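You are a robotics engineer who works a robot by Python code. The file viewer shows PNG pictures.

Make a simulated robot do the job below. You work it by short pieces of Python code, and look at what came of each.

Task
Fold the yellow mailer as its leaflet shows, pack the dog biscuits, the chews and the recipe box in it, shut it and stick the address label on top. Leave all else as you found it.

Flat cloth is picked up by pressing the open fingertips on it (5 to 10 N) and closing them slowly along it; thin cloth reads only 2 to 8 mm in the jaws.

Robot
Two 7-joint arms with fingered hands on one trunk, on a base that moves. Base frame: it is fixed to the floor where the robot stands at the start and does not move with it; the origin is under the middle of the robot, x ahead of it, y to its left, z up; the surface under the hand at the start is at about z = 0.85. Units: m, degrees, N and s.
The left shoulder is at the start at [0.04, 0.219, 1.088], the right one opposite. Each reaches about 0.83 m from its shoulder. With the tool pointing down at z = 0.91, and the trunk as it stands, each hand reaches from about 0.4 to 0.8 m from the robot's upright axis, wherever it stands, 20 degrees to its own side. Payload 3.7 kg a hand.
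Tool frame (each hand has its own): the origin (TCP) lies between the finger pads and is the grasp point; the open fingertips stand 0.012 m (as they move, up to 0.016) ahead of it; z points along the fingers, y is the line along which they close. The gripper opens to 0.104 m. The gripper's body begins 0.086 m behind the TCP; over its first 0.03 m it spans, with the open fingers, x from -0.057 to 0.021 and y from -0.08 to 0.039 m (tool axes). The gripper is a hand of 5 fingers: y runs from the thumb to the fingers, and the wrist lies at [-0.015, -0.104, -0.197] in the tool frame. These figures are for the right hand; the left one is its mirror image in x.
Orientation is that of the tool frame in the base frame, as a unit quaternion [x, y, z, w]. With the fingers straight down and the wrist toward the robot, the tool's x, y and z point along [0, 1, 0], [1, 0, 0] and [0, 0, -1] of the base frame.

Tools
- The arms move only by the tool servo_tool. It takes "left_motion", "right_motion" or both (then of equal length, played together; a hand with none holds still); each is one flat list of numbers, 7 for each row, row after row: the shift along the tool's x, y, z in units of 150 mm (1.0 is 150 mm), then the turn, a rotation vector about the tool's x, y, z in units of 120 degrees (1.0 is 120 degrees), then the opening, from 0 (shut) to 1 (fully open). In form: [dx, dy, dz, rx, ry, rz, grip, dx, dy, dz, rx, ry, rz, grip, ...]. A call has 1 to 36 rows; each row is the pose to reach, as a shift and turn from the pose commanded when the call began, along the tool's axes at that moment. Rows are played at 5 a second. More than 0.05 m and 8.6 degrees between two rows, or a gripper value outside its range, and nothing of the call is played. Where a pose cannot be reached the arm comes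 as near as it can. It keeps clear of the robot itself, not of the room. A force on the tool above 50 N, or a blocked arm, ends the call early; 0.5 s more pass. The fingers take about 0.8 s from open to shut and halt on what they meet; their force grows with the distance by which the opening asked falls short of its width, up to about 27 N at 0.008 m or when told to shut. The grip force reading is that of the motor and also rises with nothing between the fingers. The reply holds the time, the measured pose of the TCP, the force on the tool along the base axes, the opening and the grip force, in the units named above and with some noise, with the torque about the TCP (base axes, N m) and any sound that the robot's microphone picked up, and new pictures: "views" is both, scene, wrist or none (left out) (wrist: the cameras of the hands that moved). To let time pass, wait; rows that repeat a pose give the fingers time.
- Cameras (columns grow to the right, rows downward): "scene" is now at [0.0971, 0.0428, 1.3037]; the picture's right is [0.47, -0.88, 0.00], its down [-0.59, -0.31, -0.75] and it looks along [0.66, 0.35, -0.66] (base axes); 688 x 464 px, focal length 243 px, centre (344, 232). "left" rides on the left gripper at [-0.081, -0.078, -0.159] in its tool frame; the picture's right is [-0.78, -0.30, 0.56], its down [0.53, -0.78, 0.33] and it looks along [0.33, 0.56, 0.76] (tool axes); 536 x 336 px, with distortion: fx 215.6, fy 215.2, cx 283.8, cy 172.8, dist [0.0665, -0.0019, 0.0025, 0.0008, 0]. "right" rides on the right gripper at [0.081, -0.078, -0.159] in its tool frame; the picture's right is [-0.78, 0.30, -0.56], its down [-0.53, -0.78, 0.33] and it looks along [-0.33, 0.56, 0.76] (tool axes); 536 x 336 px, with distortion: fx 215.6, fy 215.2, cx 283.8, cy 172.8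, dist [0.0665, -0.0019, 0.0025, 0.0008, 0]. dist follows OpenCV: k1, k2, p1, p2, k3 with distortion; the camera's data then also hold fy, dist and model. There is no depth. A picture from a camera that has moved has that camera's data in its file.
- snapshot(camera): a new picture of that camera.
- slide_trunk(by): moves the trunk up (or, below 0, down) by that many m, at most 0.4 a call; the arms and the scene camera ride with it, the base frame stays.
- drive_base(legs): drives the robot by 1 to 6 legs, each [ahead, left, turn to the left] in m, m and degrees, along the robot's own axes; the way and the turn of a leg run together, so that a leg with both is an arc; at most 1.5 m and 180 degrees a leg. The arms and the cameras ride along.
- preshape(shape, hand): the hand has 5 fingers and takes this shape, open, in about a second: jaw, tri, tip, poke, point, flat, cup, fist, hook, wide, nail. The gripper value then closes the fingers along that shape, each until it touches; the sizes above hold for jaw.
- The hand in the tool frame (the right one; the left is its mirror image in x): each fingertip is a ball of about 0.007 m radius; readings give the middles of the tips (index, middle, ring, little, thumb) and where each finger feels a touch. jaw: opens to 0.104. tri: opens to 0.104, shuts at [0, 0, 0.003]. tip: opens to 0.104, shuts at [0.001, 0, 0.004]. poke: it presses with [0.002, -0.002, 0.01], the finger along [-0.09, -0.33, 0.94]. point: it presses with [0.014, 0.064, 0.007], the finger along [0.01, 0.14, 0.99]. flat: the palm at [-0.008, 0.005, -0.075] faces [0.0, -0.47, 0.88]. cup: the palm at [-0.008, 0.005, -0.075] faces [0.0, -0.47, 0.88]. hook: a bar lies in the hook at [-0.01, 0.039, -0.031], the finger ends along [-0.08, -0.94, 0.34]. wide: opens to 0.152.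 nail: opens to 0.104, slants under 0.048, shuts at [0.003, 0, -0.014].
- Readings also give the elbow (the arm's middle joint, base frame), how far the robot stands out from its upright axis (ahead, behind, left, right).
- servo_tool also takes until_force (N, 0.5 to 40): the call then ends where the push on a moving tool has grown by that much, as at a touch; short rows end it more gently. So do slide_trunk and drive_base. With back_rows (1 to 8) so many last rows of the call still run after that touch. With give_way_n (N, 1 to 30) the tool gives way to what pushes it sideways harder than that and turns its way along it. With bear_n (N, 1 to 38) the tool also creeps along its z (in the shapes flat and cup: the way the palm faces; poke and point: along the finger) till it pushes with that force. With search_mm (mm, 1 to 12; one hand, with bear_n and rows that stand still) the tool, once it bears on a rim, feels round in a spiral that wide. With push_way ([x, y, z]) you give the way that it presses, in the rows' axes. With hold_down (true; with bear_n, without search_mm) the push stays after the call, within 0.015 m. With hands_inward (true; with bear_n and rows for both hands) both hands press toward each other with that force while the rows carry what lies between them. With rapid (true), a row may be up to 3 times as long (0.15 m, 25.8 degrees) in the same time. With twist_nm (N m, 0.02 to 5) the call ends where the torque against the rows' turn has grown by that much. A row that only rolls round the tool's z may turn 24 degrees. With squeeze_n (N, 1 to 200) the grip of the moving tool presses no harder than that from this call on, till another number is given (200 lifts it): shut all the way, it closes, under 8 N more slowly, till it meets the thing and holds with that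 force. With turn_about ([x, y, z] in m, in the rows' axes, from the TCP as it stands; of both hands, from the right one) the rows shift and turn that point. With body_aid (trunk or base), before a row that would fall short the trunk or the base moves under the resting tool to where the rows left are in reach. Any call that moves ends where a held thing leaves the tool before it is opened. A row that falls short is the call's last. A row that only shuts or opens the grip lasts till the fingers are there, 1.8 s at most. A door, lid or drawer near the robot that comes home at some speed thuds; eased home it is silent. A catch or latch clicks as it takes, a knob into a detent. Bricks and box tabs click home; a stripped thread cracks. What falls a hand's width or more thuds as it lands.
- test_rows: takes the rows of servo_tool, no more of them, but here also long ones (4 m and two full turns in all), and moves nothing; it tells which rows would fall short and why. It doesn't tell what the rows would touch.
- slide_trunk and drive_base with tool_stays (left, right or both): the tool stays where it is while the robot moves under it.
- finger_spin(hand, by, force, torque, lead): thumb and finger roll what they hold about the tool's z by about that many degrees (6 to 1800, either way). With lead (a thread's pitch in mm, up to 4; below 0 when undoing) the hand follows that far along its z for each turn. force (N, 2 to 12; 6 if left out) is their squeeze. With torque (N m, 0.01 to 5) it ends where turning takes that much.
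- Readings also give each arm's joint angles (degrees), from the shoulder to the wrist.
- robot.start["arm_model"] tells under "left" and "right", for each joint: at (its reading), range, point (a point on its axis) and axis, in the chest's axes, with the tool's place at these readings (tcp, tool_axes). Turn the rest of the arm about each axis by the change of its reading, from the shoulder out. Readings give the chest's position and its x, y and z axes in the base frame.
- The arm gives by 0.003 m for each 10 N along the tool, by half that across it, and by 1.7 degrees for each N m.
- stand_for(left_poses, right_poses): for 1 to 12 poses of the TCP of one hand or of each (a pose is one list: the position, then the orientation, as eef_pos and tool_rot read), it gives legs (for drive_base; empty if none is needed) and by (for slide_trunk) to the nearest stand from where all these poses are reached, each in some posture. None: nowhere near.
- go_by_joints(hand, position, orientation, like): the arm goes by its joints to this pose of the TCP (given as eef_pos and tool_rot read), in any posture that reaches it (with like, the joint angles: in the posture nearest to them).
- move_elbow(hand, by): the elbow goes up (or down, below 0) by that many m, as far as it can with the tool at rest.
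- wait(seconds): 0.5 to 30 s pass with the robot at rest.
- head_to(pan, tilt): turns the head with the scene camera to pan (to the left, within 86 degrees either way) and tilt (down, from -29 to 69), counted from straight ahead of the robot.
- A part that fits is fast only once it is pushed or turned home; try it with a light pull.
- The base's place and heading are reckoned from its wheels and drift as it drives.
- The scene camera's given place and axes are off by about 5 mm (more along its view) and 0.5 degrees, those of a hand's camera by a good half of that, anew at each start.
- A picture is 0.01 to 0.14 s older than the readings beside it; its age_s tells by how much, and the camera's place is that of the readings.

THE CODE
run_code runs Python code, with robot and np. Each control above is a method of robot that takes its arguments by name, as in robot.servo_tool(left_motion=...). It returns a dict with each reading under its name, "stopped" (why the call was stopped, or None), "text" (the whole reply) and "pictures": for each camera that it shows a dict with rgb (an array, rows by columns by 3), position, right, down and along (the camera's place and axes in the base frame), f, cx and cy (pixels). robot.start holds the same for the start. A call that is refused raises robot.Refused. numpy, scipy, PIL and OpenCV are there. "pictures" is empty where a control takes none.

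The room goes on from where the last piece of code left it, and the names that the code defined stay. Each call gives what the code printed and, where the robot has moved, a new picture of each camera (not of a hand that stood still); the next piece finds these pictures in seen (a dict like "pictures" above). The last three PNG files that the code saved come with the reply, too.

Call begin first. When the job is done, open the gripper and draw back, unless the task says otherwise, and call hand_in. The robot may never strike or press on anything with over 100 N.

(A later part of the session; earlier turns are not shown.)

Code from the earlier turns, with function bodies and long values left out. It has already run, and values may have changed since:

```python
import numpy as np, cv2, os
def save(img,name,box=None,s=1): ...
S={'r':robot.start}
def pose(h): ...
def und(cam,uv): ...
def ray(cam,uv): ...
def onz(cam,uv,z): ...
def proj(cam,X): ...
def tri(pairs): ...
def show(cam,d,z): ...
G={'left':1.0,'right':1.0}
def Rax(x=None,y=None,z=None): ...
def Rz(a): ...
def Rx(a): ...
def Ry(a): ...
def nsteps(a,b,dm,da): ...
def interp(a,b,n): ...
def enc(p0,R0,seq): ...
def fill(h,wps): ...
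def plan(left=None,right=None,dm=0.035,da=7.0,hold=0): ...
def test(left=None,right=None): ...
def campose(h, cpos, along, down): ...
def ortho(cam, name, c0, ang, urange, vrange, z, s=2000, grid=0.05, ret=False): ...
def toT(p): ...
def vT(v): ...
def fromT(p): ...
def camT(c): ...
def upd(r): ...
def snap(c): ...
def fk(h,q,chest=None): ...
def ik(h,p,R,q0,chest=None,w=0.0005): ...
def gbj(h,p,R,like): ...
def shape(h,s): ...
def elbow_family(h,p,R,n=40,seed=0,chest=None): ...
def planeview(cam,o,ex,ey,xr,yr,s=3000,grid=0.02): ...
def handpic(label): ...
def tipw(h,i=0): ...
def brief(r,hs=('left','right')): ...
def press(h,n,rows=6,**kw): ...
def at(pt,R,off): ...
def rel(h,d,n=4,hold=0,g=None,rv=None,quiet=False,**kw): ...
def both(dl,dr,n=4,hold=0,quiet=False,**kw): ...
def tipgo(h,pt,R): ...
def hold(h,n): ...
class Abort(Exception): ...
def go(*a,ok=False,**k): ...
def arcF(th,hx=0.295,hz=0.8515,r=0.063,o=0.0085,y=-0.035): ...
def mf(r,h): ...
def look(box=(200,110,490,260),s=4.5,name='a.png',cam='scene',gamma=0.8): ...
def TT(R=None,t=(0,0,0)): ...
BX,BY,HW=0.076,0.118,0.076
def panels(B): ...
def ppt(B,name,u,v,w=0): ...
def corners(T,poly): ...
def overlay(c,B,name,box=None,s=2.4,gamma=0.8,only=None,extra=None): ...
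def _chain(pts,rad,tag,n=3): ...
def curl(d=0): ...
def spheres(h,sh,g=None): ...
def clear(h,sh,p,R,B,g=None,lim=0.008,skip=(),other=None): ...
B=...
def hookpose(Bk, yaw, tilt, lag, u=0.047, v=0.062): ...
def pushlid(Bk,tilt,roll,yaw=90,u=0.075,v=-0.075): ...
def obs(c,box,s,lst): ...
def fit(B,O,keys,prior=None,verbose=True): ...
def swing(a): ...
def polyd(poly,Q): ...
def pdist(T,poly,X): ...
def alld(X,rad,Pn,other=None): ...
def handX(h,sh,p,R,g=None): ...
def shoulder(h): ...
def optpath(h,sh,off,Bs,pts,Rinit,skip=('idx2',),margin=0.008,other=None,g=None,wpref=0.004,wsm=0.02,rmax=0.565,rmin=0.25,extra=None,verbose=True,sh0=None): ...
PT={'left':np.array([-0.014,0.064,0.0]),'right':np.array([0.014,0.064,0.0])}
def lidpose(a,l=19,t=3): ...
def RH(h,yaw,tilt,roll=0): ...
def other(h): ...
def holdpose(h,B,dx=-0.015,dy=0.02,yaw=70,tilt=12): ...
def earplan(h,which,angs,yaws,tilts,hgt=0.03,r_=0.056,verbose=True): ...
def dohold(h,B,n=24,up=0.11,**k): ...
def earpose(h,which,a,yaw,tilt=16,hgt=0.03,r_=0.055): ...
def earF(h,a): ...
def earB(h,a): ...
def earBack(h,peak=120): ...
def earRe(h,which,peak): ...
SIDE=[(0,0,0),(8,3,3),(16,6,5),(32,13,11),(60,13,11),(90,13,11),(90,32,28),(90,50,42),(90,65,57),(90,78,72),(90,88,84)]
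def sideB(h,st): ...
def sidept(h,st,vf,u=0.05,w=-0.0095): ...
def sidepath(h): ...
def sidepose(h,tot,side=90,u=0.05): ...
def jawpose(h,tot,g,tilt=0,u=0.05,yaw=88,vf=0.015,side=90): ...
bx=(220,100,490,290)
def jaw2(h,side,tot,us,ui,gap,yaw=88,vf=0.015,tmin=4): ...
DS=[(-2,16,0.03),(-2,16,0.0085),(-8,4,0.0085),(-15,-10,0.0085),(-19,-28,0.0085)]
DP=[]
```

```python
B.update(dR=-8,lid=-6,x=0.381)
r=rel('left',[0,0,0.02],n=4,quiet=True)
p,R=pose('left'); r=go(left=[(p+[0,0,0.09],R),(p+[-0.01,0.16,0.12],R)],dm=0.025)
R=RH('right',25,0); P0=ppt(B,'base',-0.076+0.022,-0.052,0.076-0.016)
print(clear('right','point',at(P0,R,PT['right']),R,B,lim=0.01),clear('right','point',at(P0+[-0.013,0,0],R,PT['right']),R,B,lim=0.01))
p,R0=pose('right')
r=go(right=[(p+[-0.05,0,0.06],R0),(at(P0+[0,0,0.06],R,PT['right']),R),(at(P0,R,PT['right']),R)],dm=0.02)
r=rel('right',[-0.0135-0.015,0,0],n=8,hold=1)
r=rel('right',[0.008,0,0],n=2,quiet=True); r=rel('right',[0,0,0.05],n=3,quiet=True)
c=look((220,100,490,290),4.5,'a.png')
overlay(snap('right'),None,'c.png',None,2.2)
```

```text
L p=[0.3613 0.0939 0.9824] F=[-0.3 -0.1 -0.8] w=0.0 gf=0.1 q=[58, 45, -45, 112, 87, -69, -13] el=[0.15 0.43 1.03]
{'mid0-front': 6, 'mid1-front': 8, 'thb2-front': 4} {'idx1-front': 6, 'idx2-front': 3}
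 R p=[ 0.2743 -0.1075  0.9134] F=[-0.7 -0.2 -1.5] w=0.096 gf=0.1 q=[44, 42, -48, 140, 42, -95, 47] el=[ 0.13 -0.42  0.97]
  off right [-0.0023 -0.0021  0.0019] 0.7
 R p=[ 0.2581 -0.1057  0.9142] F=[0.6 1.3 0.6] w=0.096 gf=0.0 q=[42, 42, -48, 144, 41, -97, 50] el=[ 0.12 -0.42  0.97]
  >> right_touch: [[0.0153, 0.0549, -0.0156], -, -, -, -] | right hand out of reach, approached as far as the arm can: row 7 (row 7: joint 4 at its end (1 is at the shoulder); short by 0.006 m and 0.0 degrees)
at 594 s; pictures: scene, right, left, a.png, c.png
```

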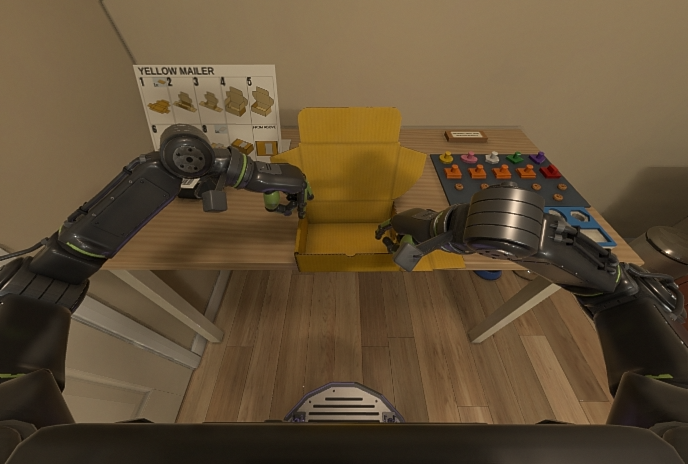

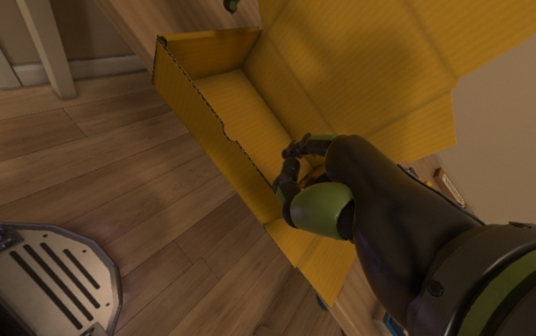

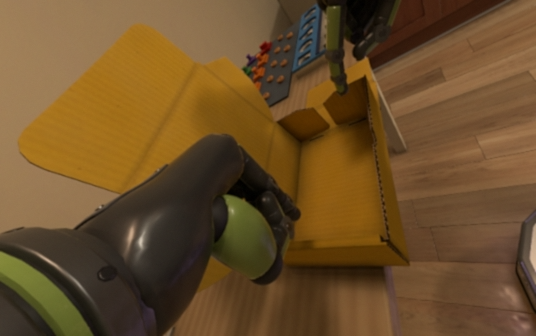

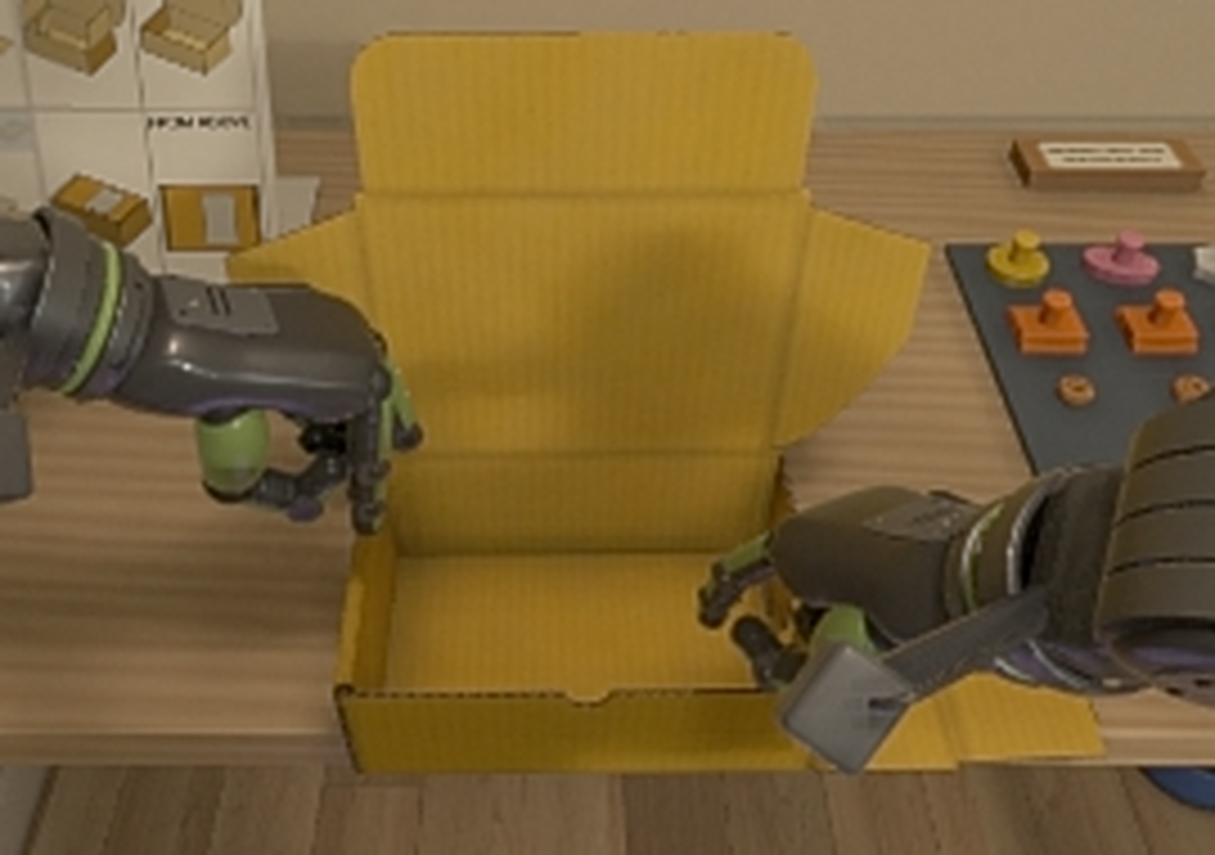

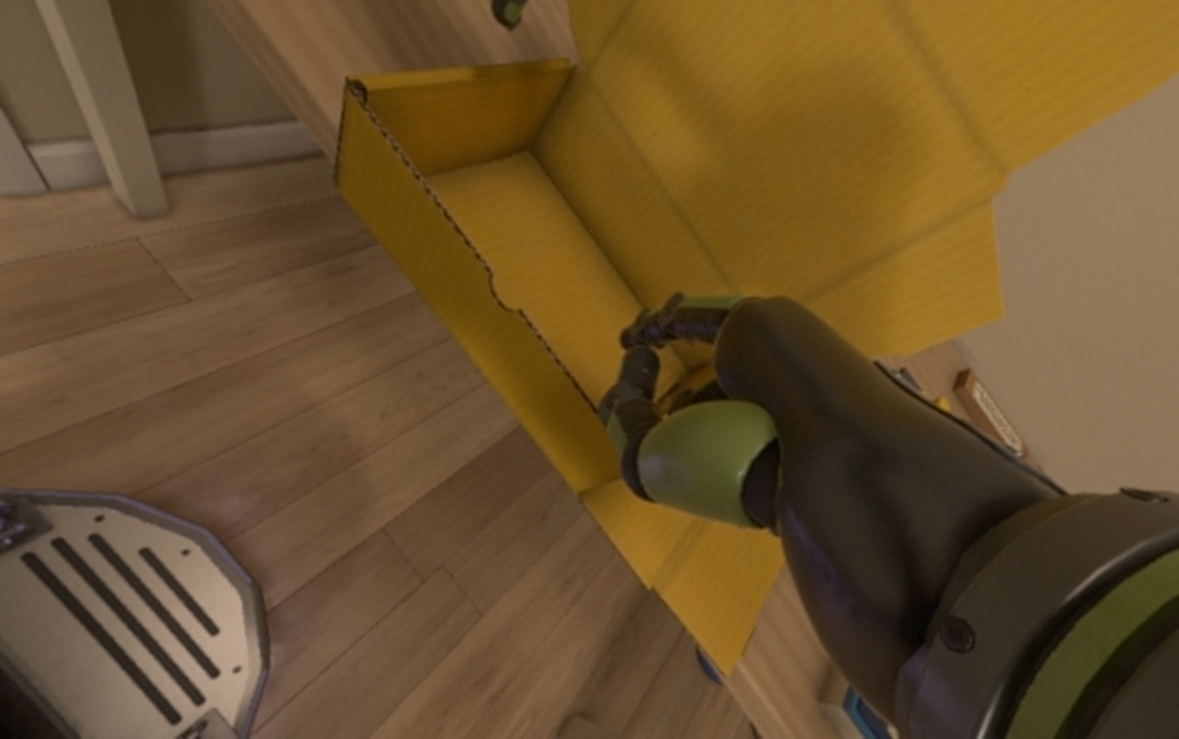

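```python
B.update(x=0.376,yaw=0.7,y=-0.012)
R=RH('right',70,8); P0=ppt(B,'base',-0.076+0.022,-0.045,0.076-0.016)
print(clear('right','point',at(P0,R,PT['right']),R,B,lim=0.01),clear('right','point',at(P0+[-0.013,0,0],R,PT['right']),R,B,lim=0.01))
r=go(right=[(at(P0+[0.005,0,0.05],R,PT['right']),R),(at(P0,R,PT['right']),R)],dm=0.02)
r=rel('right',[-0.0135-0.011,0,0],n=8,hold=1)
r=rel('right',[0.008,0,0],n=2,quiet=True); r=rel('right',[0,0,0.06],n=3,quiet=True)
p,R=pose('right'); r=go(right=[(p+[-0.04,-0.16,0.02],RH('right',45,30))],dm=0.025)
c=look((220,100,490,290),4.5,'a.png')
cr=snap('right'); overlay(cr,None,'c.png',None,2.2)
```

```text
{'thb1-front': 0, 'thb2-front': 0, 'mid1-eFR': 0, 'mid2-eFR': 5, 'rng0-eFR': 10, 'rng1-eFR': 6} {'idx1-front': 3, 'idx2-front': 3, 'mid1-front': 3, 'mid2-front': 6, 'thb1-front': 3, 'thb2-front': -1, 'mid1-eFR': 0, 'mid2-eFR': 5, 'rng0-eFR': 10, 'rng1-eFR': 6}
 R p=[ 0.3119 -0.1225  0.9058] F=[-2.5 -2.8  8.4] w=0.096 gf=0.1 q=[40, 52, -40, 120, 82, -66, -19] el=[ 0.09 -0.46  0.99]
  >> right_touch: [-, -, -, -, [0.0172, 0.0092, -0.0199]]
  off right [-0.0022 -0.0005  0.0032] 0.8
 R p=[ 0.2889 -0.1226  0.9028] F=[-0.1 -0.5  1.2] w=0.096 gf=0.1 q=[37, 54, -39, 125, 81, -65, -17] el=[ 0.08 -0.47  1.  ]
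  >> right_touch: [[0.0193, 0.0564, -0.018], -, -, -, [0.0121, 0.0322, -0.0226]]
 R p=[ 0.2558 -0.2801  0.9807] F=[-0.1 -0.4 -0.3] w=0.096 gf=0.0 q=[58, 110, -75, 133, 162, -19, -82] el=[-0.12 -0.52  1.2 ]
at 603 s; pictures: scene, right, a.png, c.png
```

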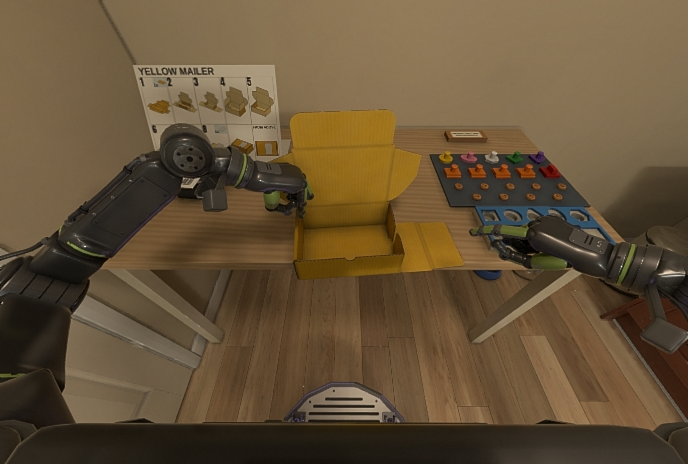

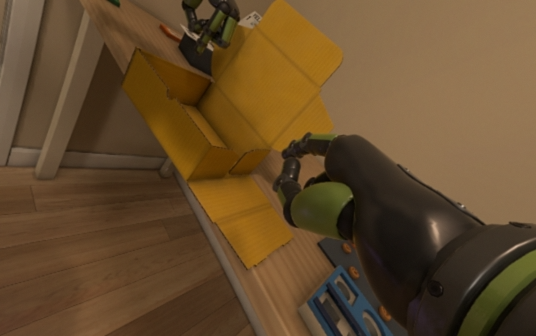

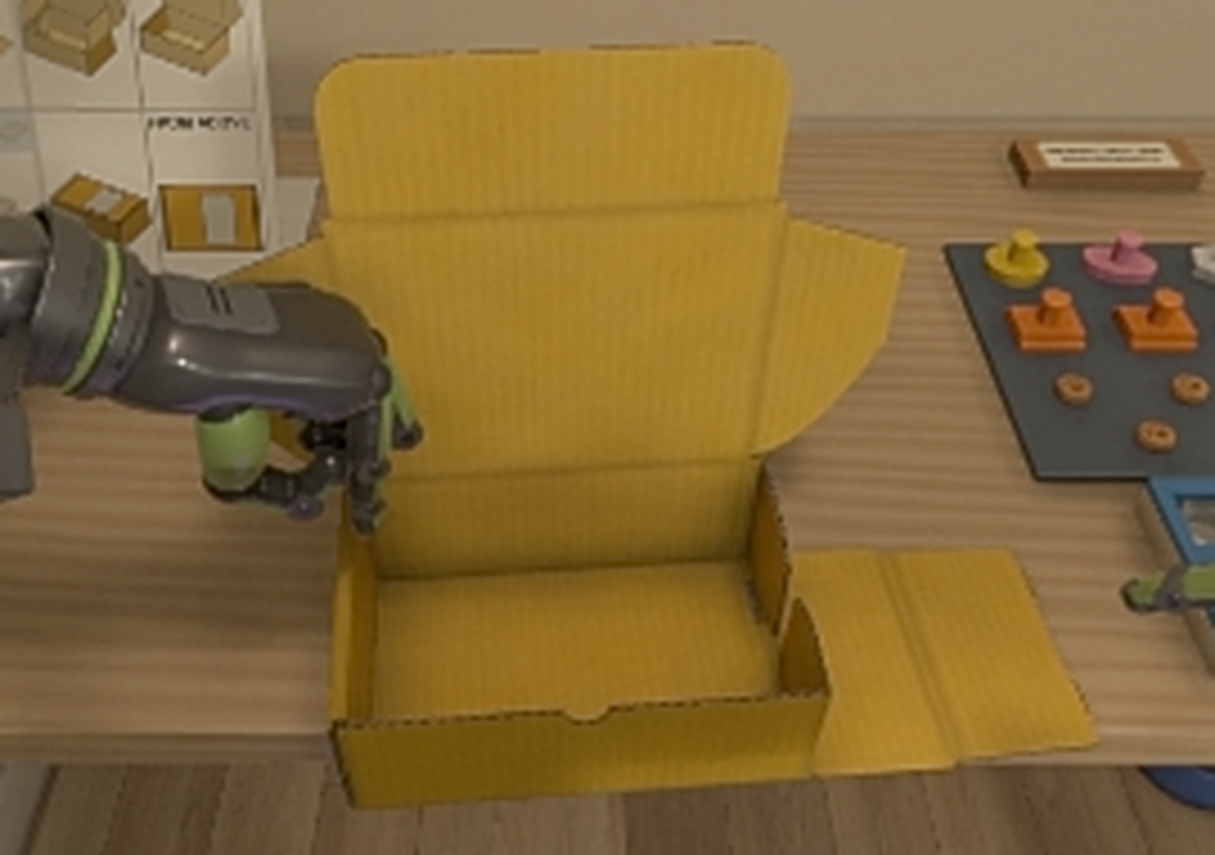

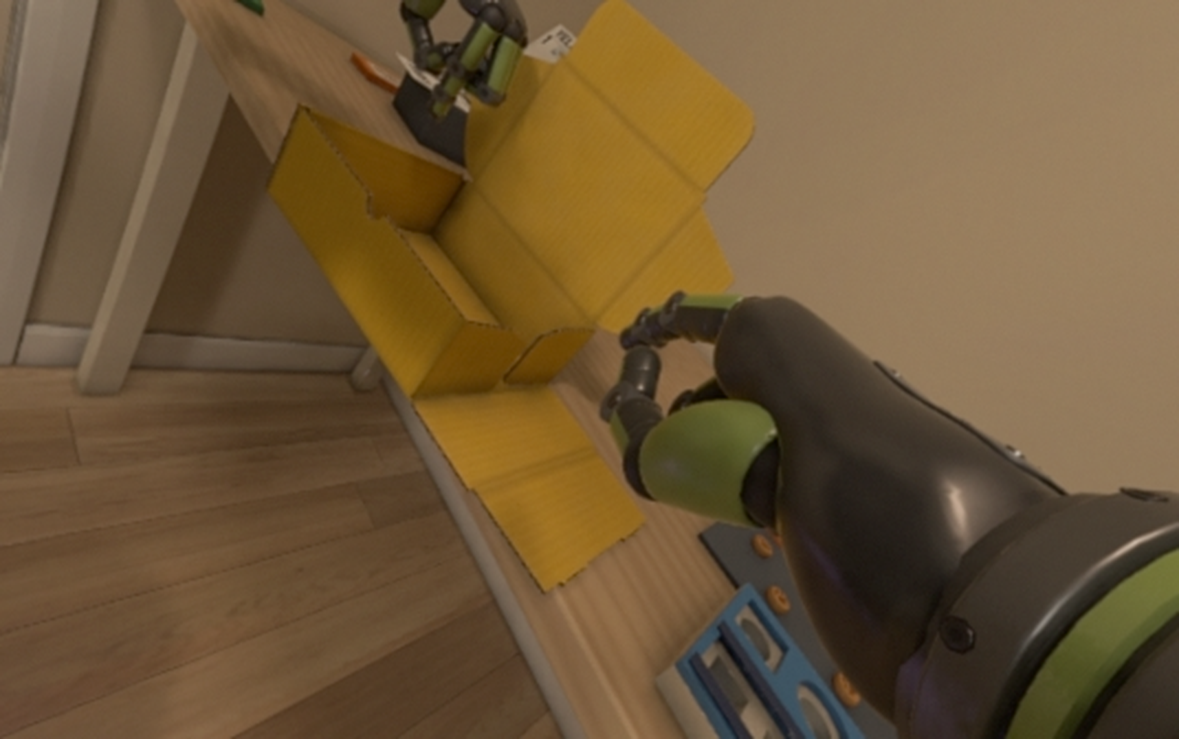

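```python
cs=c
O=obs(cs,bx,4.5,[('front',HW-.011,0,(587,720)),('front',HW,.114,(829,693)),('lid',.148,.107,(325,221)),('lid',.148,-.107,(785,201)),('iR',.074,-.070,(1096,743)),('iR',.074,.070,(1010,549)),('sR',HW,-BX,(952,767)),('sL',HW,BX,(334,722))])
O+=obs(cr,None,2.2,[('front',HW,.114,(465,321)),('sR',HW,-BX,(467,489)),('iR',.074,-.070,(545,590)),('iR',.074,.070,(645,520)),('lid',.148,-.107,(706,194)),('sL',HW,BX,(300,107))])
B2=fit(B,O,['x','y','yaw','lid','front'],prior={'back':0.5,'front':0.5})
overlay(cr,B2,'c.png',(100,0,400,290),3.2)
```

```text
{'x': 0.3653, 'y': -0.0054, 'yaw': 4.8, 'lid': -6.8, 'front': 90.2}
 res mm [1.9 0.5 3.3 1.6 2.6 1.5 0.6 4.2 4.1 3.2 1.4 3.  4.1 5.8]
at 603 s; pictures: c.png
```

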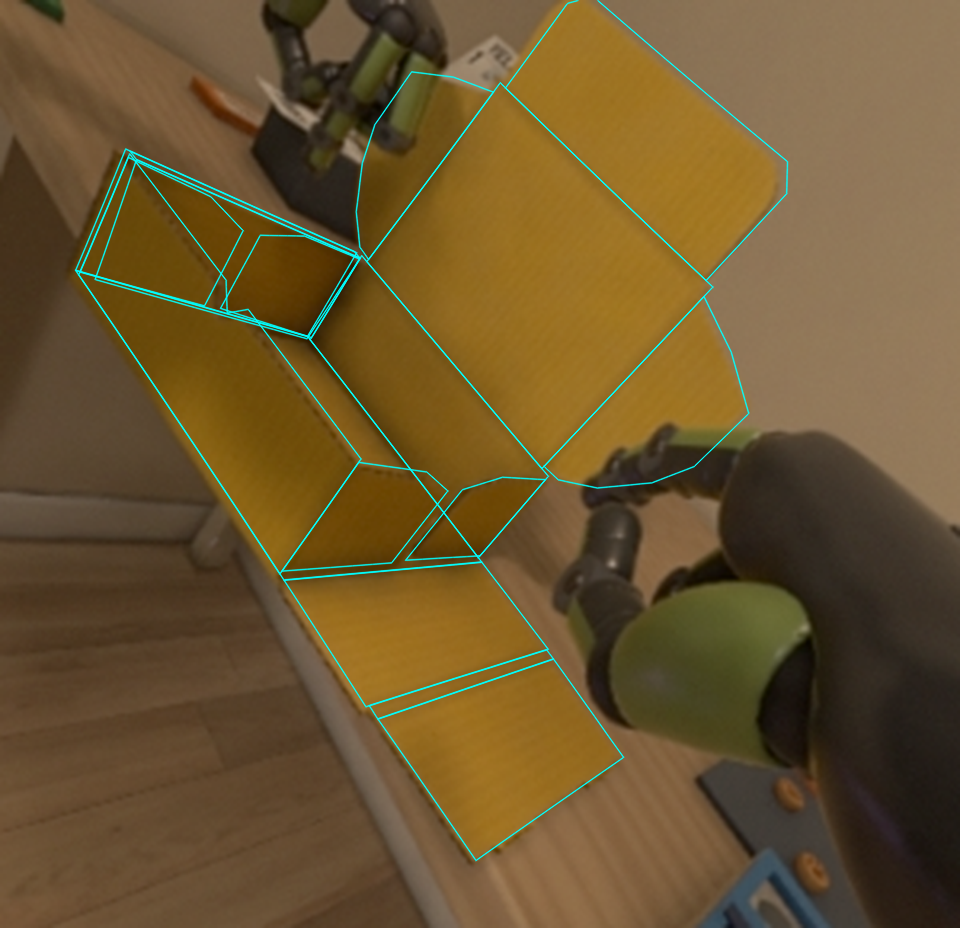

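```python
B.update(x=0.364,y=-0.005,yaw=4.8,lid=-7,front=89)
def wallpose(h,B,dx=-0.012,depth=0.036,yaw=89,tilt=5):
    s=1 if h=='left' else -1
    return ppt(B,'base',dx,s*0.1148,0.078-depth),Rz(B['yaw'])*RH(h,yaw,tilt)
p,R=wallpose('left',B); print(clear('left','jaw',p,R,B,0.45,lim=0.008), clear('left','jaw',p+[0,0,0.08],R,B,1,lim=0.008))
go(left=[(p+[-0.01,0,0.095],R)],dm=0.02,quiet=True)
shape('left','jaw')
go(left=[(p+[0,0,0.07],R,0.45),(p,R,0.45)],dm=0.02,quiet=True)
r=rel('left',[0,0,0],n=1,g=0.0,squeeze_n=10)
Bt=dict(B,x=0.370,y=0.0,yaw=-1.2); p2,R2=wallpose('left',Bt)
r=go(left=[(p2,R2)],dm=0.004,da=1,hold=1)
c=look((220,100,490,290),4.5,'a.png'); overlay(c,Bt,'a.png',bx,4.5)
```

```text
{} {}
left jaw 0.0958 [[-0.0051, 0.0546, 0.0041], [0.011, 0.0525, 0.0048], [0.0265, 0.0508, 0.0023], [0.0445, 0.0486, -0.0143], [-0.0009, -0.0575, 0.0021]]
 L p=[0.3419 0.1072 0.8929] F=[-0.6 -0.7 -0.1] w=0.0052 gf=10.3 q=[52, 44, -50, 105, 91, -72, -36] el=[0.14 0.43 1.01]
  >> left_mean force: [0.08, -0.25, 0.34] | left_touch: [[-0.0054, 0.0014, 0.0037], [0.0115, 0.0007, 0.0026], -, [0.0427, 0.0031, -0.0117], [-0.0001, -0.0075, 0.0033]] | right_mean force: [0.08, -0.09, -0.09]
 L p=[0.3619 0.1148 0.8939] F=[-0.4  0.1  0.1] w=0.0035 gf=10.0 q=[54, 41, -50, 98, 95, -76, -46] el=[0.16 0.42 1.01]
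  >> left_touch: [[-0.0066, 0.0043, 0.0038], [0.0109, 0.0014, 0.0041], [0.0269, 0.0008, -0.0009], [0.0421, 0.0011, -0.0132], [0.0001, -0.0056, 0.0027]]
at 610 s; pictures: scene, left, a.png
```

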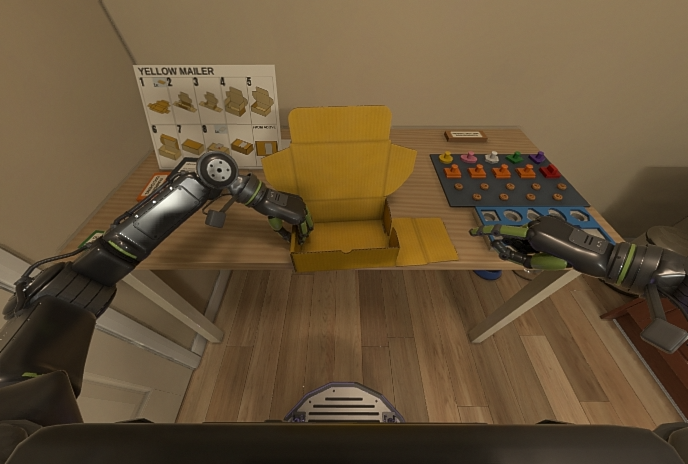

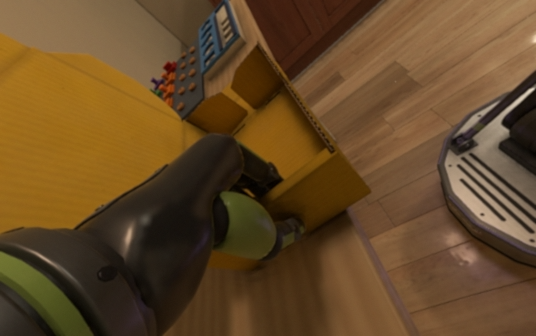

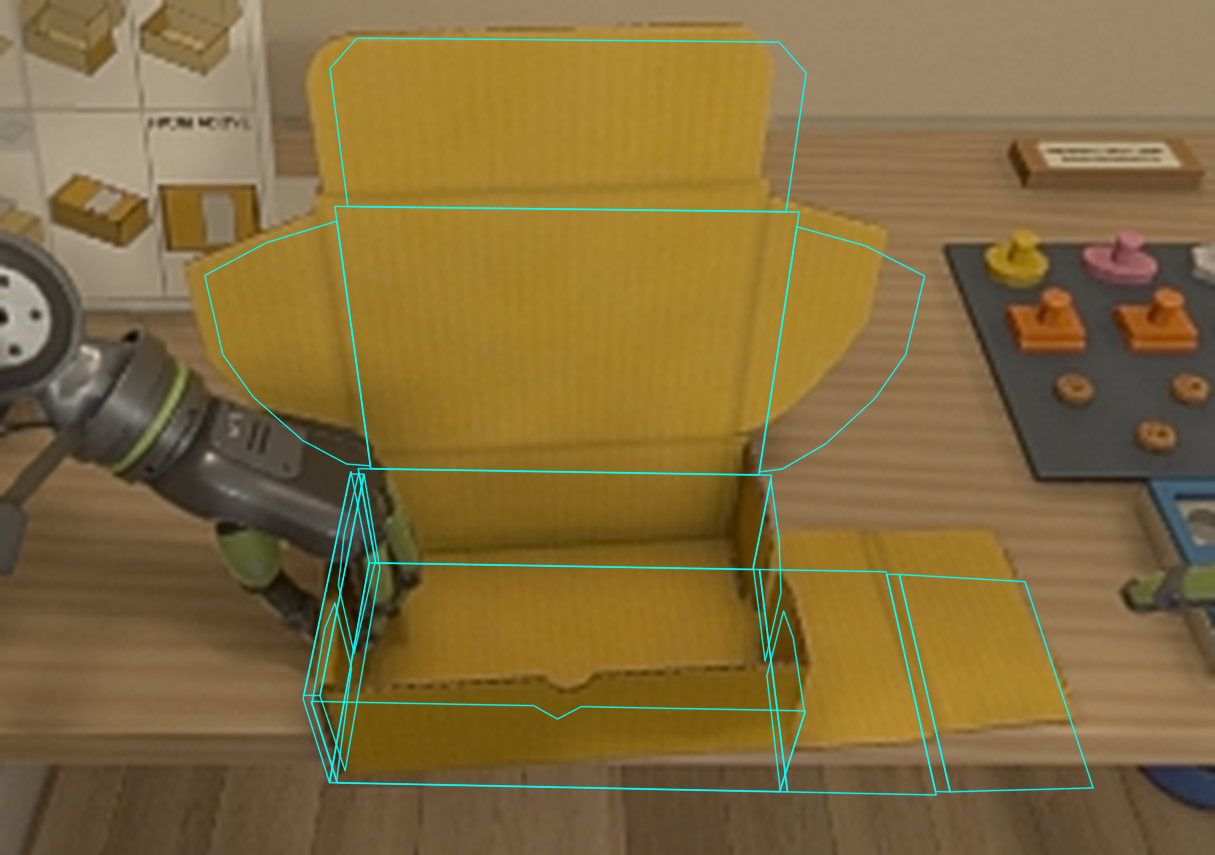

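```python
cs=c
O=obs(cs,bx,4.5,[('front',HW-.011,0,(568,688)),('front',HW,.114,(808,664)),('lid',.148,.107,(317,197)),('lid',.148,-.107,(770,180)),('iR',.074,-.070,(1075,718)),('iR',.074,.070,(993,531)),('sR',HW,-BX,(932,738))])
B2=fit(B,O,['x','y','yaw','lid']); B.update(x=B2['x']-0.002,y=B2['y'],yaw=B2['yaw'])
R=RH('right',60,18); P0=ppt(B,'base',0.076+0.018,-0.205,0.0068); P1=np.array([0.370+0.074+0.005-0.205*0.021,P0[1]-0.006,P0[2]])
print(P0,P1); q=S['r']['right_joint angles']
for P in (P0+[0,0,0.06],P0,P1):
    p=at(P,R,PT['right']); q,e,ea,el=ik('right',p,R,q); print(p.round(3),q.round(),e,el,clear('right','point',p,R,B,lim=0.01))
```

```text
{'x': 0.3871, 'y': 0.0013, 'yaw': 3.9, 'lid': -7.4}
 res mm [0.4 0.7 0.5 0.5 1.1 0.3 0.6]
[ 0.4927 -0.1969  0.8583] [ 0.4447 -0.2029  0.8583]
[ 0.474 -0.257  0.899] [ 80.  58. -91.  77. 136. -44. -66.] 0.0 [ 0.13  -0.481  1.109] {}
[ 0.474 -0.257  0.839] [ 71.  55. -89.  73. 140. -41. -75.] 0.0 [ 0.135 -0.471  1.08 ] {'mid1-iR': 9, 'idx2-table': 1}
[ 0.426 -0.263  0.839] [ 70.  64. -90.  86. 138. -37. -73.] 0.0 [ 0.096 -0.498  1.09 ] {'idx2-sR': 7, 'idx2-tR': 1, 'idx2-iR': -2, 'mid1-iR': 9, 'idx2-table': 1}
at 610 s; pictures: none, as the robot has not moved
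```

```python
p,R0=pose('right')
r=go(right=[(at(P0+[-0.08,-0.02,0.10],R,PT['right']),R),(at(P0+[0,0,0.05],R,PT['right']),R),(at(P0+[0,0,0.01],R,PT['right']),R)],dm=0.025)
r=rel('right',[0,0,-0.02],n=8,until_force=1.5); print(tipw('right'))
tp=tipw('right'); r=rel('right',[0,0,0.0012],n=1,quiet=True)
r=rel('right',[P1[0]-tp[0],-0.004,0.0],n=12,hold=1); print(tipw('right'))
c=look((220,100,490,290),4.5,'a.png'); overlay(c,Bt,'a.png',bx,4.5)
```

```text
R p=[ 0.4746 -0.2583  0.8507] F=[ 0.6 -0.7  0.2] w=0.096 gf=0.0 q=[53, 53, -56, 74, 116, -52, -63] el=[ 0.12 -0.46  1.04]
  >> left_touch: [[-0.0072, 0.0032, 0.0047], [0.0113, 0.0019, 0.0031], [0.0272, 0.001, -0.0007], [0.0412, 0.0009, -0.0129], [-0.0005, -0.0076, 0.0033]]
 R p=[ 0.475  -0.2582  0.8356] F=[ 0.6 -0.5  0.7] w=0.0001 gf=0.1 q=[52, 52, -55, 72, 116, -52, -65] el=[ 0.12 -0.46  1.02]
  >> left_touch: [[-0.0057, 0.0028, 0.0039], [0.0094, 0.0026, 0.0026], -, [0.0413, 0.0014, -0.013], [0.0, -0.0072, 0.0045]] | right_touch: [[0.0147, 0.0608, 0.0049], -, -, -, -]
  STOP stopped in row 8 (right hand): the force on the tool changed by as much as was asked; the commanded pose now lies on the row's line, as far along as t
[ 0.4928 -0.1988  0.8552]
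 R p=[ 0.4266 -0.2643  0.8367] F=[ 1.  -0.5  0.9] w=0.0001 gf=0.0 q=[45, 61, -54, 86, 116, -47, -62] el=[ 0.08 -0.49  1.03]
  >> left_touch: [[-0.0038, 0.0017, 0.003], [0.0112, 0.002, 0.0027], [0.0285, 0.0019, -0.0007], [0.0434, 0.0041, -0.012], [-0.0004, -0.0076, 0.0039]] | right_touch: [[0.0184, 0.0607, 0.0034], -, -, -, -]
[ 0.445  -0.2052  0.8562]
at 620 s; pictures: scene, right, a.png
```

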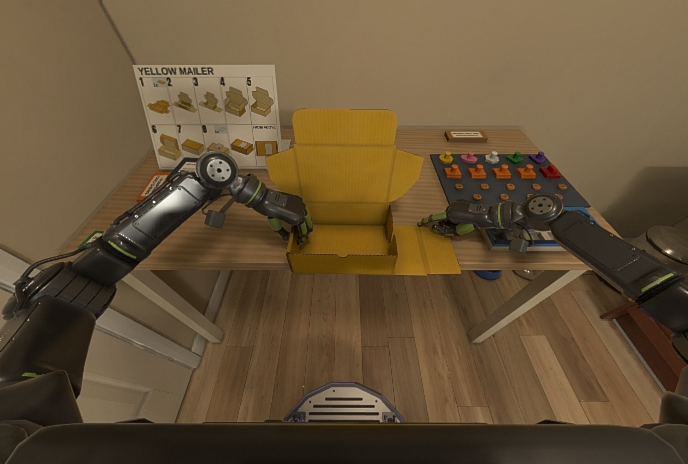

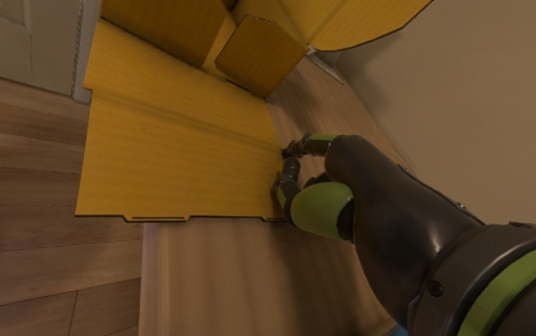

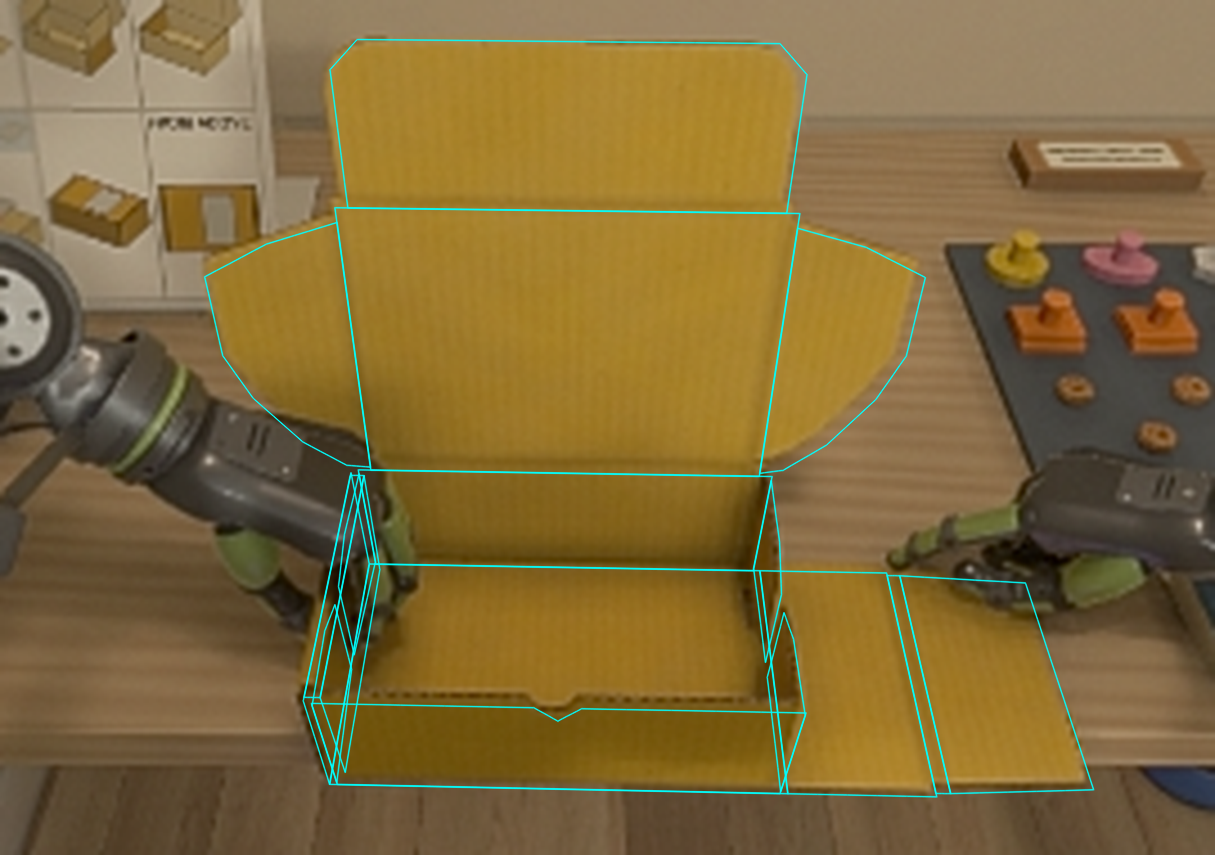

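```python
r=rel('left',[0,0,0],n=3,g=0.4,quiet=True,squeeze_n=200)
p,R=pose('left'); go(left=[(p+[0,0,0.10],R)],dm=0.02,quiet=True)
shape('left','poke'); G['left']=0
r=rel('right',[0.006,0,0.004],n=1,quiet=True)
p,R=pose('right'); go(right=[(p+[0,0,0.06],R),(p+[-0.12,-0.02,0.09],RH('right',45,35))],dm=0.025)
c=look((220,100,490,290),4.5,'a.png'); cr=snap('right'); overlay(cr,None,'c.png',None,2.2)
```

```text
left poke 0.0002 [[-0.0022, 0.0054, 0.0047], [0.009, -0.004, -0.0443], [0.0251, -0.0078, -0.0493], [0.0378, -0.0077, -0.0559], [-0.0109, 0.0002, -0.0376]]
 R p=[ 0.3128 -0.2819  0.9306] F=[-0.6  0.3  0.2] w=0.0961 gf=0.0 q=[-20, 52, 24, 121, 103, -47, -45] el=[-0.1  -0.47  0.96]
at 629 s; pictures: scene, right, left, a.png, c.png
```

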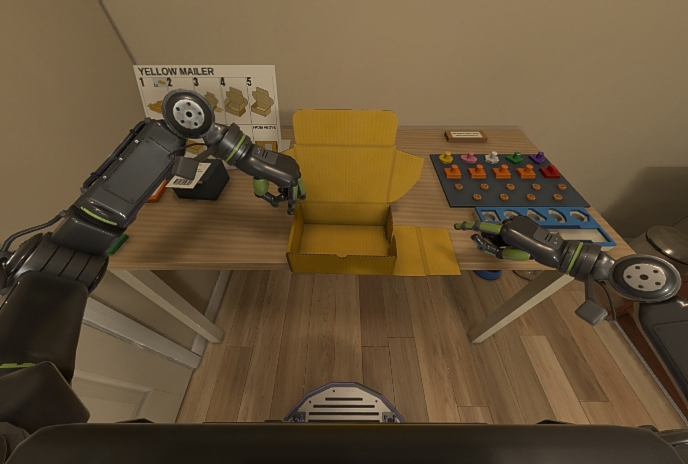

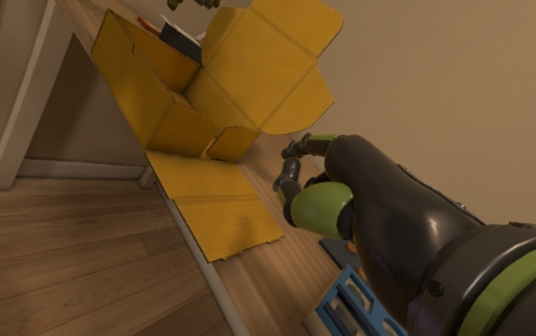

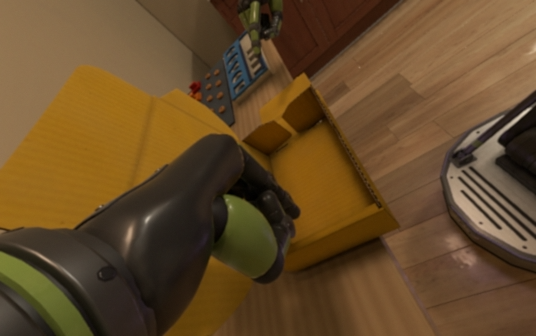

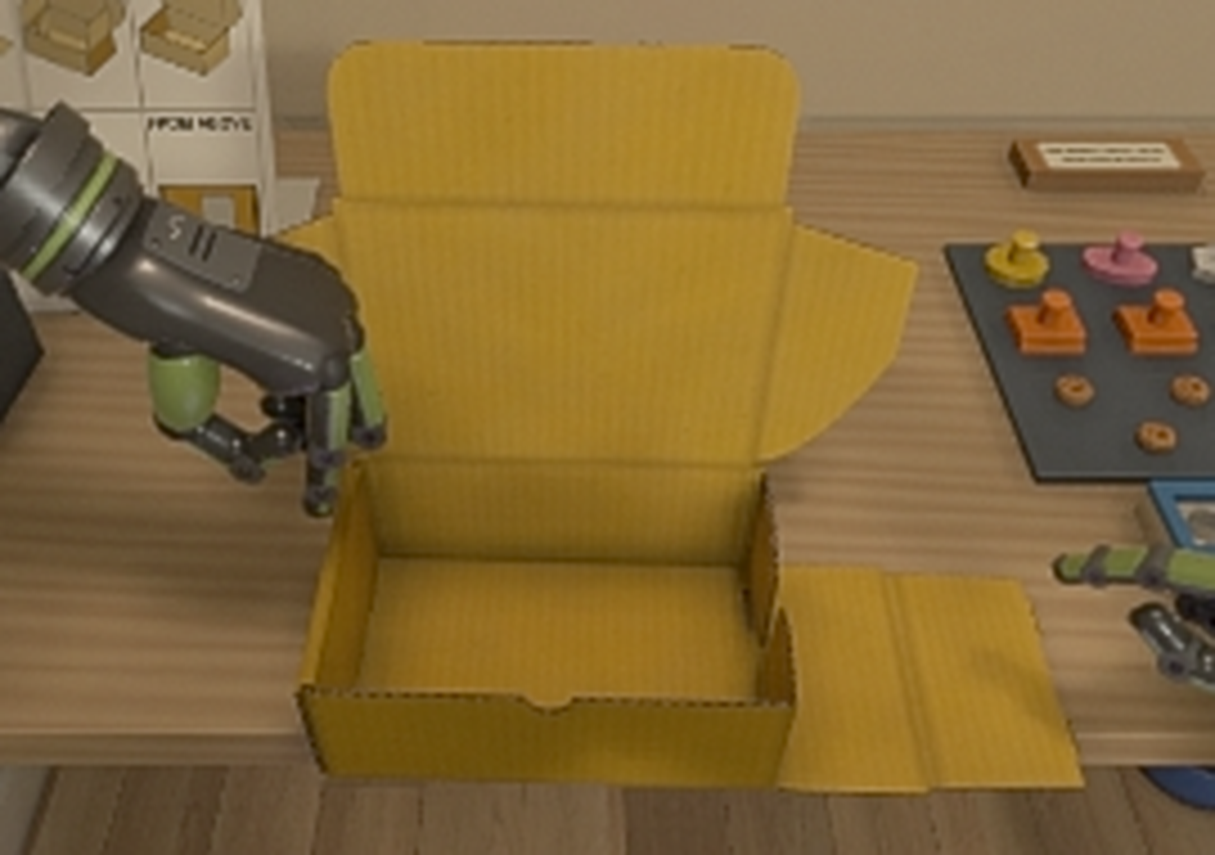

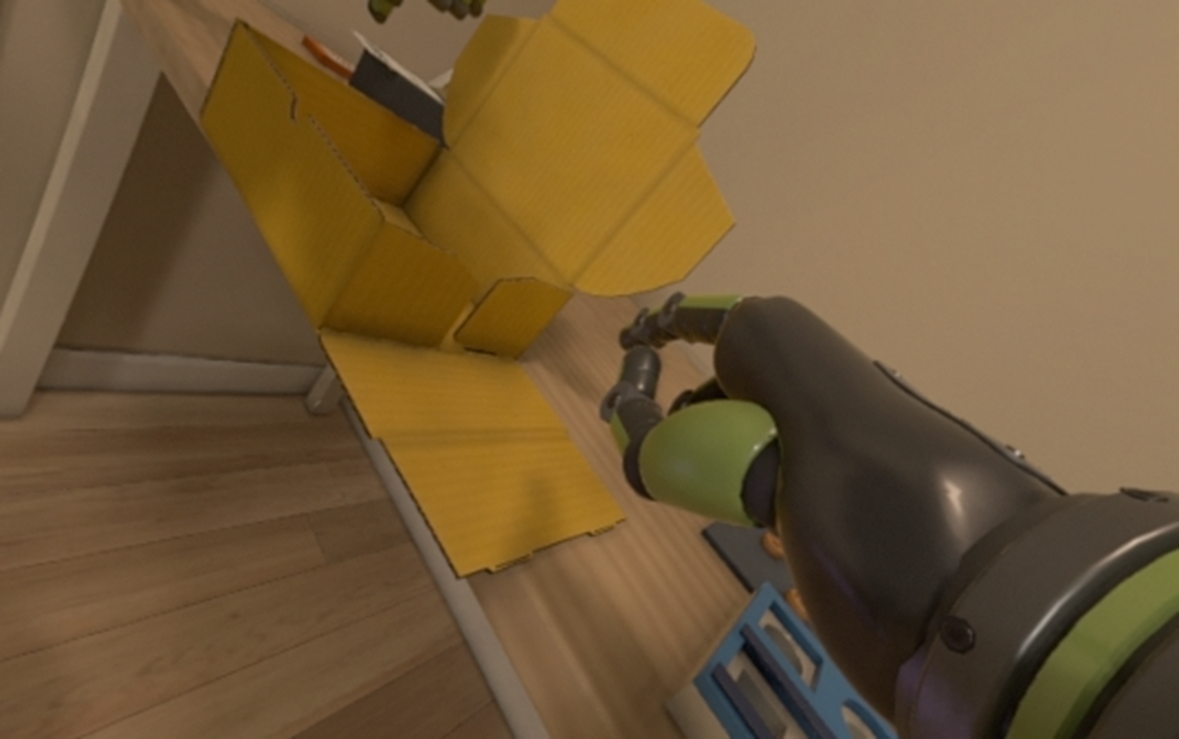

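```python
cs=c
O=obs(cs,bx,4.5,[('front',HW-.011,0,(550,711)),('front',HW,.114,(794,705)),('lid',.148,.107,(333,200)),('lid',.148,-.107,(792,207)),('iR',.074,-.070,(1083,787)),('iR',.074,.070,(1022,581)),('sR',HW,-BX,(928,791)),('sL',HW,BX,(299,690))])
O+=obs(cr,None,2.2,[('front',HW,.114,(386,221)),('sR',HW,-BX,(371,436)),('iR',.074,-.070,(458,575)),('iR',.074,.070,(625,518)),('lid',.148,-.107,(699,128))])
B2=fit(B,O,['x','y','yaw','lid']); B.update(x=B2['x']-0.001,y=B2['y'],yaw=B2['yaw'],lid=B2['lid'])
hp=holdpose('left',B,dy=-0.035,tilt=12); print(clear('left','poke',*hp,B,lim=0.01))
h='right'; PS=sidepath(h); q=S['r']['right_joint angles']
p,R=PS[0]; AP=[(p+[-0.04,-0.015,0.11],R),(p+[-0.04,-0.01,-0.004],R)]
for (p,R),st in zip(AP+PS[:9],[SIDE[0]]*2+SIDE):
    q,e,ea,el=ik(h,p,R,q); print(st,p.round(3),q.round(),e,el.round(2),clear(h,'point',p,R,sideB(h,st),lim=0.008,other=('left','poke')+hp))
r=dohold('left',B,n=20,dy=-0.035,tilt=12)
```

```text
{'x': 0.3742, 'y': 0.0033, 'yaw': -2.0, 'lid': -5.8}
 res mm [1.2 1.  2.  2.8 0.5 1.2 1.3 1.5 3.8 2.8 1.2 2.4 3.8]
{'idx2-base': 0, 'idx2-table': 3}
(0, 0, 0) [ 0.236 -0.286  0.89 ] [-40.   6.  34. 132. 110. -41. -81.] 0.0 [-0.24 -0.27  0.89] {}
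(0, 0, 0) [ 0.236 -0.281  0.776] [ -33.   -2.   32.  110.  116.  -52. -104.] 0.0 [-0.21 -0.22  0.87] {}
(0, 0, 0) [ 0.276 -0.271  0.78 ] [ -28.   -1.   28.  109.  112.  -48. -101.] 0.0 [-0.18 -0.23  0.85] {'idx1-iR': -4, 'idx2-iR': 1}
(8, 3, 3) [ 0.279 -0.274  0.806] [-28.   3.  28. 113. 110. -47. -95.] 0.0 [-0.19 -0.25  0.86] {'idx1-iR': -3, 'idx2-iR': 1}
(16, 6, 5) [ 0.287 -0.274  0.832] [-27.  10.  28. 115. 109. -48. -86.] 0.0 [-0.18 -0.29  0.86] {'idx0-iR': 5, 'idx1-iR': -3, 'idx2-iR': 0}
(32, 13, 11) [ 0.305 -0.259  0.883] [-20.  27.  24. 116. 107. -53. -69.] 0.0 [-0.13 -0.37  0.87] {'idx1-iR': 1, 'idx2-iR': 2}
(62, 7, 6) [ 0.33  -0.222  0.929] [ -1.  40.  12. 113. 106. -63. -56.] 0.0 [-0.04 -0.43  0.9 ] {'idx1-iR': 4, 'idx2-iR': 1}
(88, 7, 6) [ 0.352 -0.172  0.952] [ 22.  40.  -5. 107. 100. -74. -47.] 0.0 [ 0.06 -0.43  0.92] {'idx2-iR': 1}
(90, 32, 28) [ 0.357 -0.133  0.945] [ 35.  37. -18. 106.  91. -81. -39.] 0.0 [ 0.11 -0.41  0.94] {'idx2-iR': 1}
(90, 50, 42) [ 0.36  -0.123  0.931] [ 43.  34. -27. 104.  84. -88. -35.] 0.0 [ 0.14 -0.39  0.96] {'idx2-iR': 1}
(90, 65, 57) [ 0.361 -0.125  0.916] [ 48.  32. -34. 102.  78. -94. -32.] 0.0 [ 0.16 -0.38  0.97] {'mid1-tR': 6, 'thb1-tR': 6, 'thb2-tR': 7, 'idx2-iR': 1, 'mid1-iR': 6, 'thb1-iR': 6, 'thb2-iR': 7}
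hold at [0.3569 0.0438 0.8612]
 L p=[0.3593 0.0448 0.8631] F=[-3.5  3.  21. ] w=0.0002 gf=0.0 q=[46, 39, -54, 106, 77, -56, -23] el=[0.14 0.41 0.97]
  >> left_mean force: [-0.99, 0.95, 16.26] | left_still pressing with: 20 | left_touch: [[-0.0053, 0.0012, 0.0101], -, -, -, -] | right_mean force: [0.21, -0.28, 0.02]
at 634 s; pictures: scene, left
```

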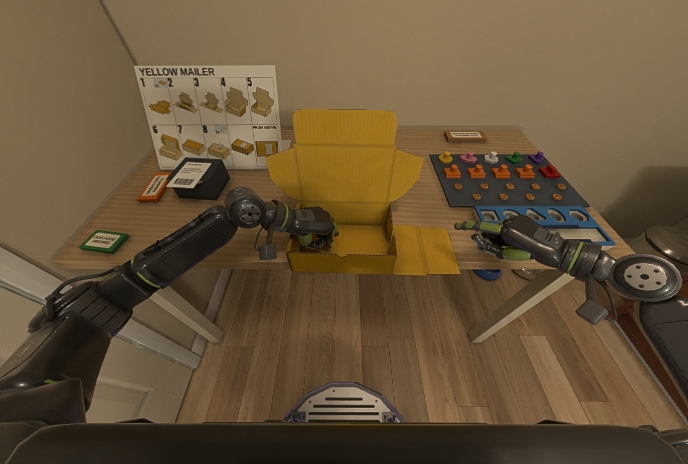

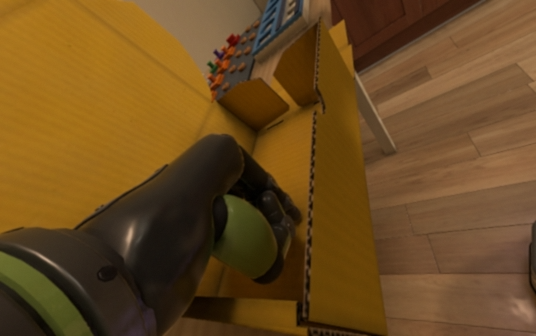

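```python
r=test(right=AP+PS[:6])
```

```text
every row is in reach
right fingertips at the last pose, as now bent (base frame): [[0.497, -0.157, 0.983], [0.511, -0.25, 0.996], [0.525, -0.256, 0.999], [0.537, -0.26, 1.002], [0.489, -0.198, 0.989]]
at 634 s; pictures: scene
```

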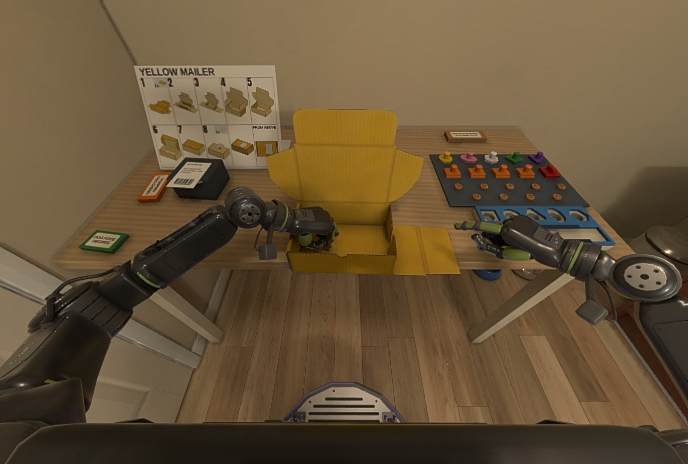

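```python
r=go(right=AP,dm=0.02,da=6)
print(tipw('right'))
r=go(right=[(PS[0][0]+[0,0,-0.004],PS[0][1])],dm=0.008,hold=1); print(tipw('right'))
c=look((220,100,490,290),4.5,'a.png'); cr=snap('right'); overlay(cr,B,'c.png',None,2.2)
```

```text
R p=[ 0.2386 -0.2809  0.7749] F=[0.4 0.2 0.3] w=0.0961 gf=0.1 q=[-36, 6, 25, 109, 127, -44, -111] el=[-0.22 -0.26  0.88]
  >> left_still pressing with: 20 | left_touch: [[-0.0055, 0.0044, 0.011], -, -, -, -]
  off right [ 0.0028  0.0005 -0.0015] 0.1
[ 0.2662 -0.2554  0.8269]
 R p=[ 0.2739 -0.2729  0.7774] F=[-0.4 -0.6  0.2] w=0.0961 gf=0.0 q=[-32, 11, 19, 108, 128, -37, -112] el=[-0.2  -0.28  0.87]
  >> left_still pressing with: 20 | left_touch: [[-0.0052, 0.0022, 0.0116], -, -, -, -]
[ 0.3015 -0.2474  0.8294]
at 639 s; pictures: scene, right, a.png, c.png
```

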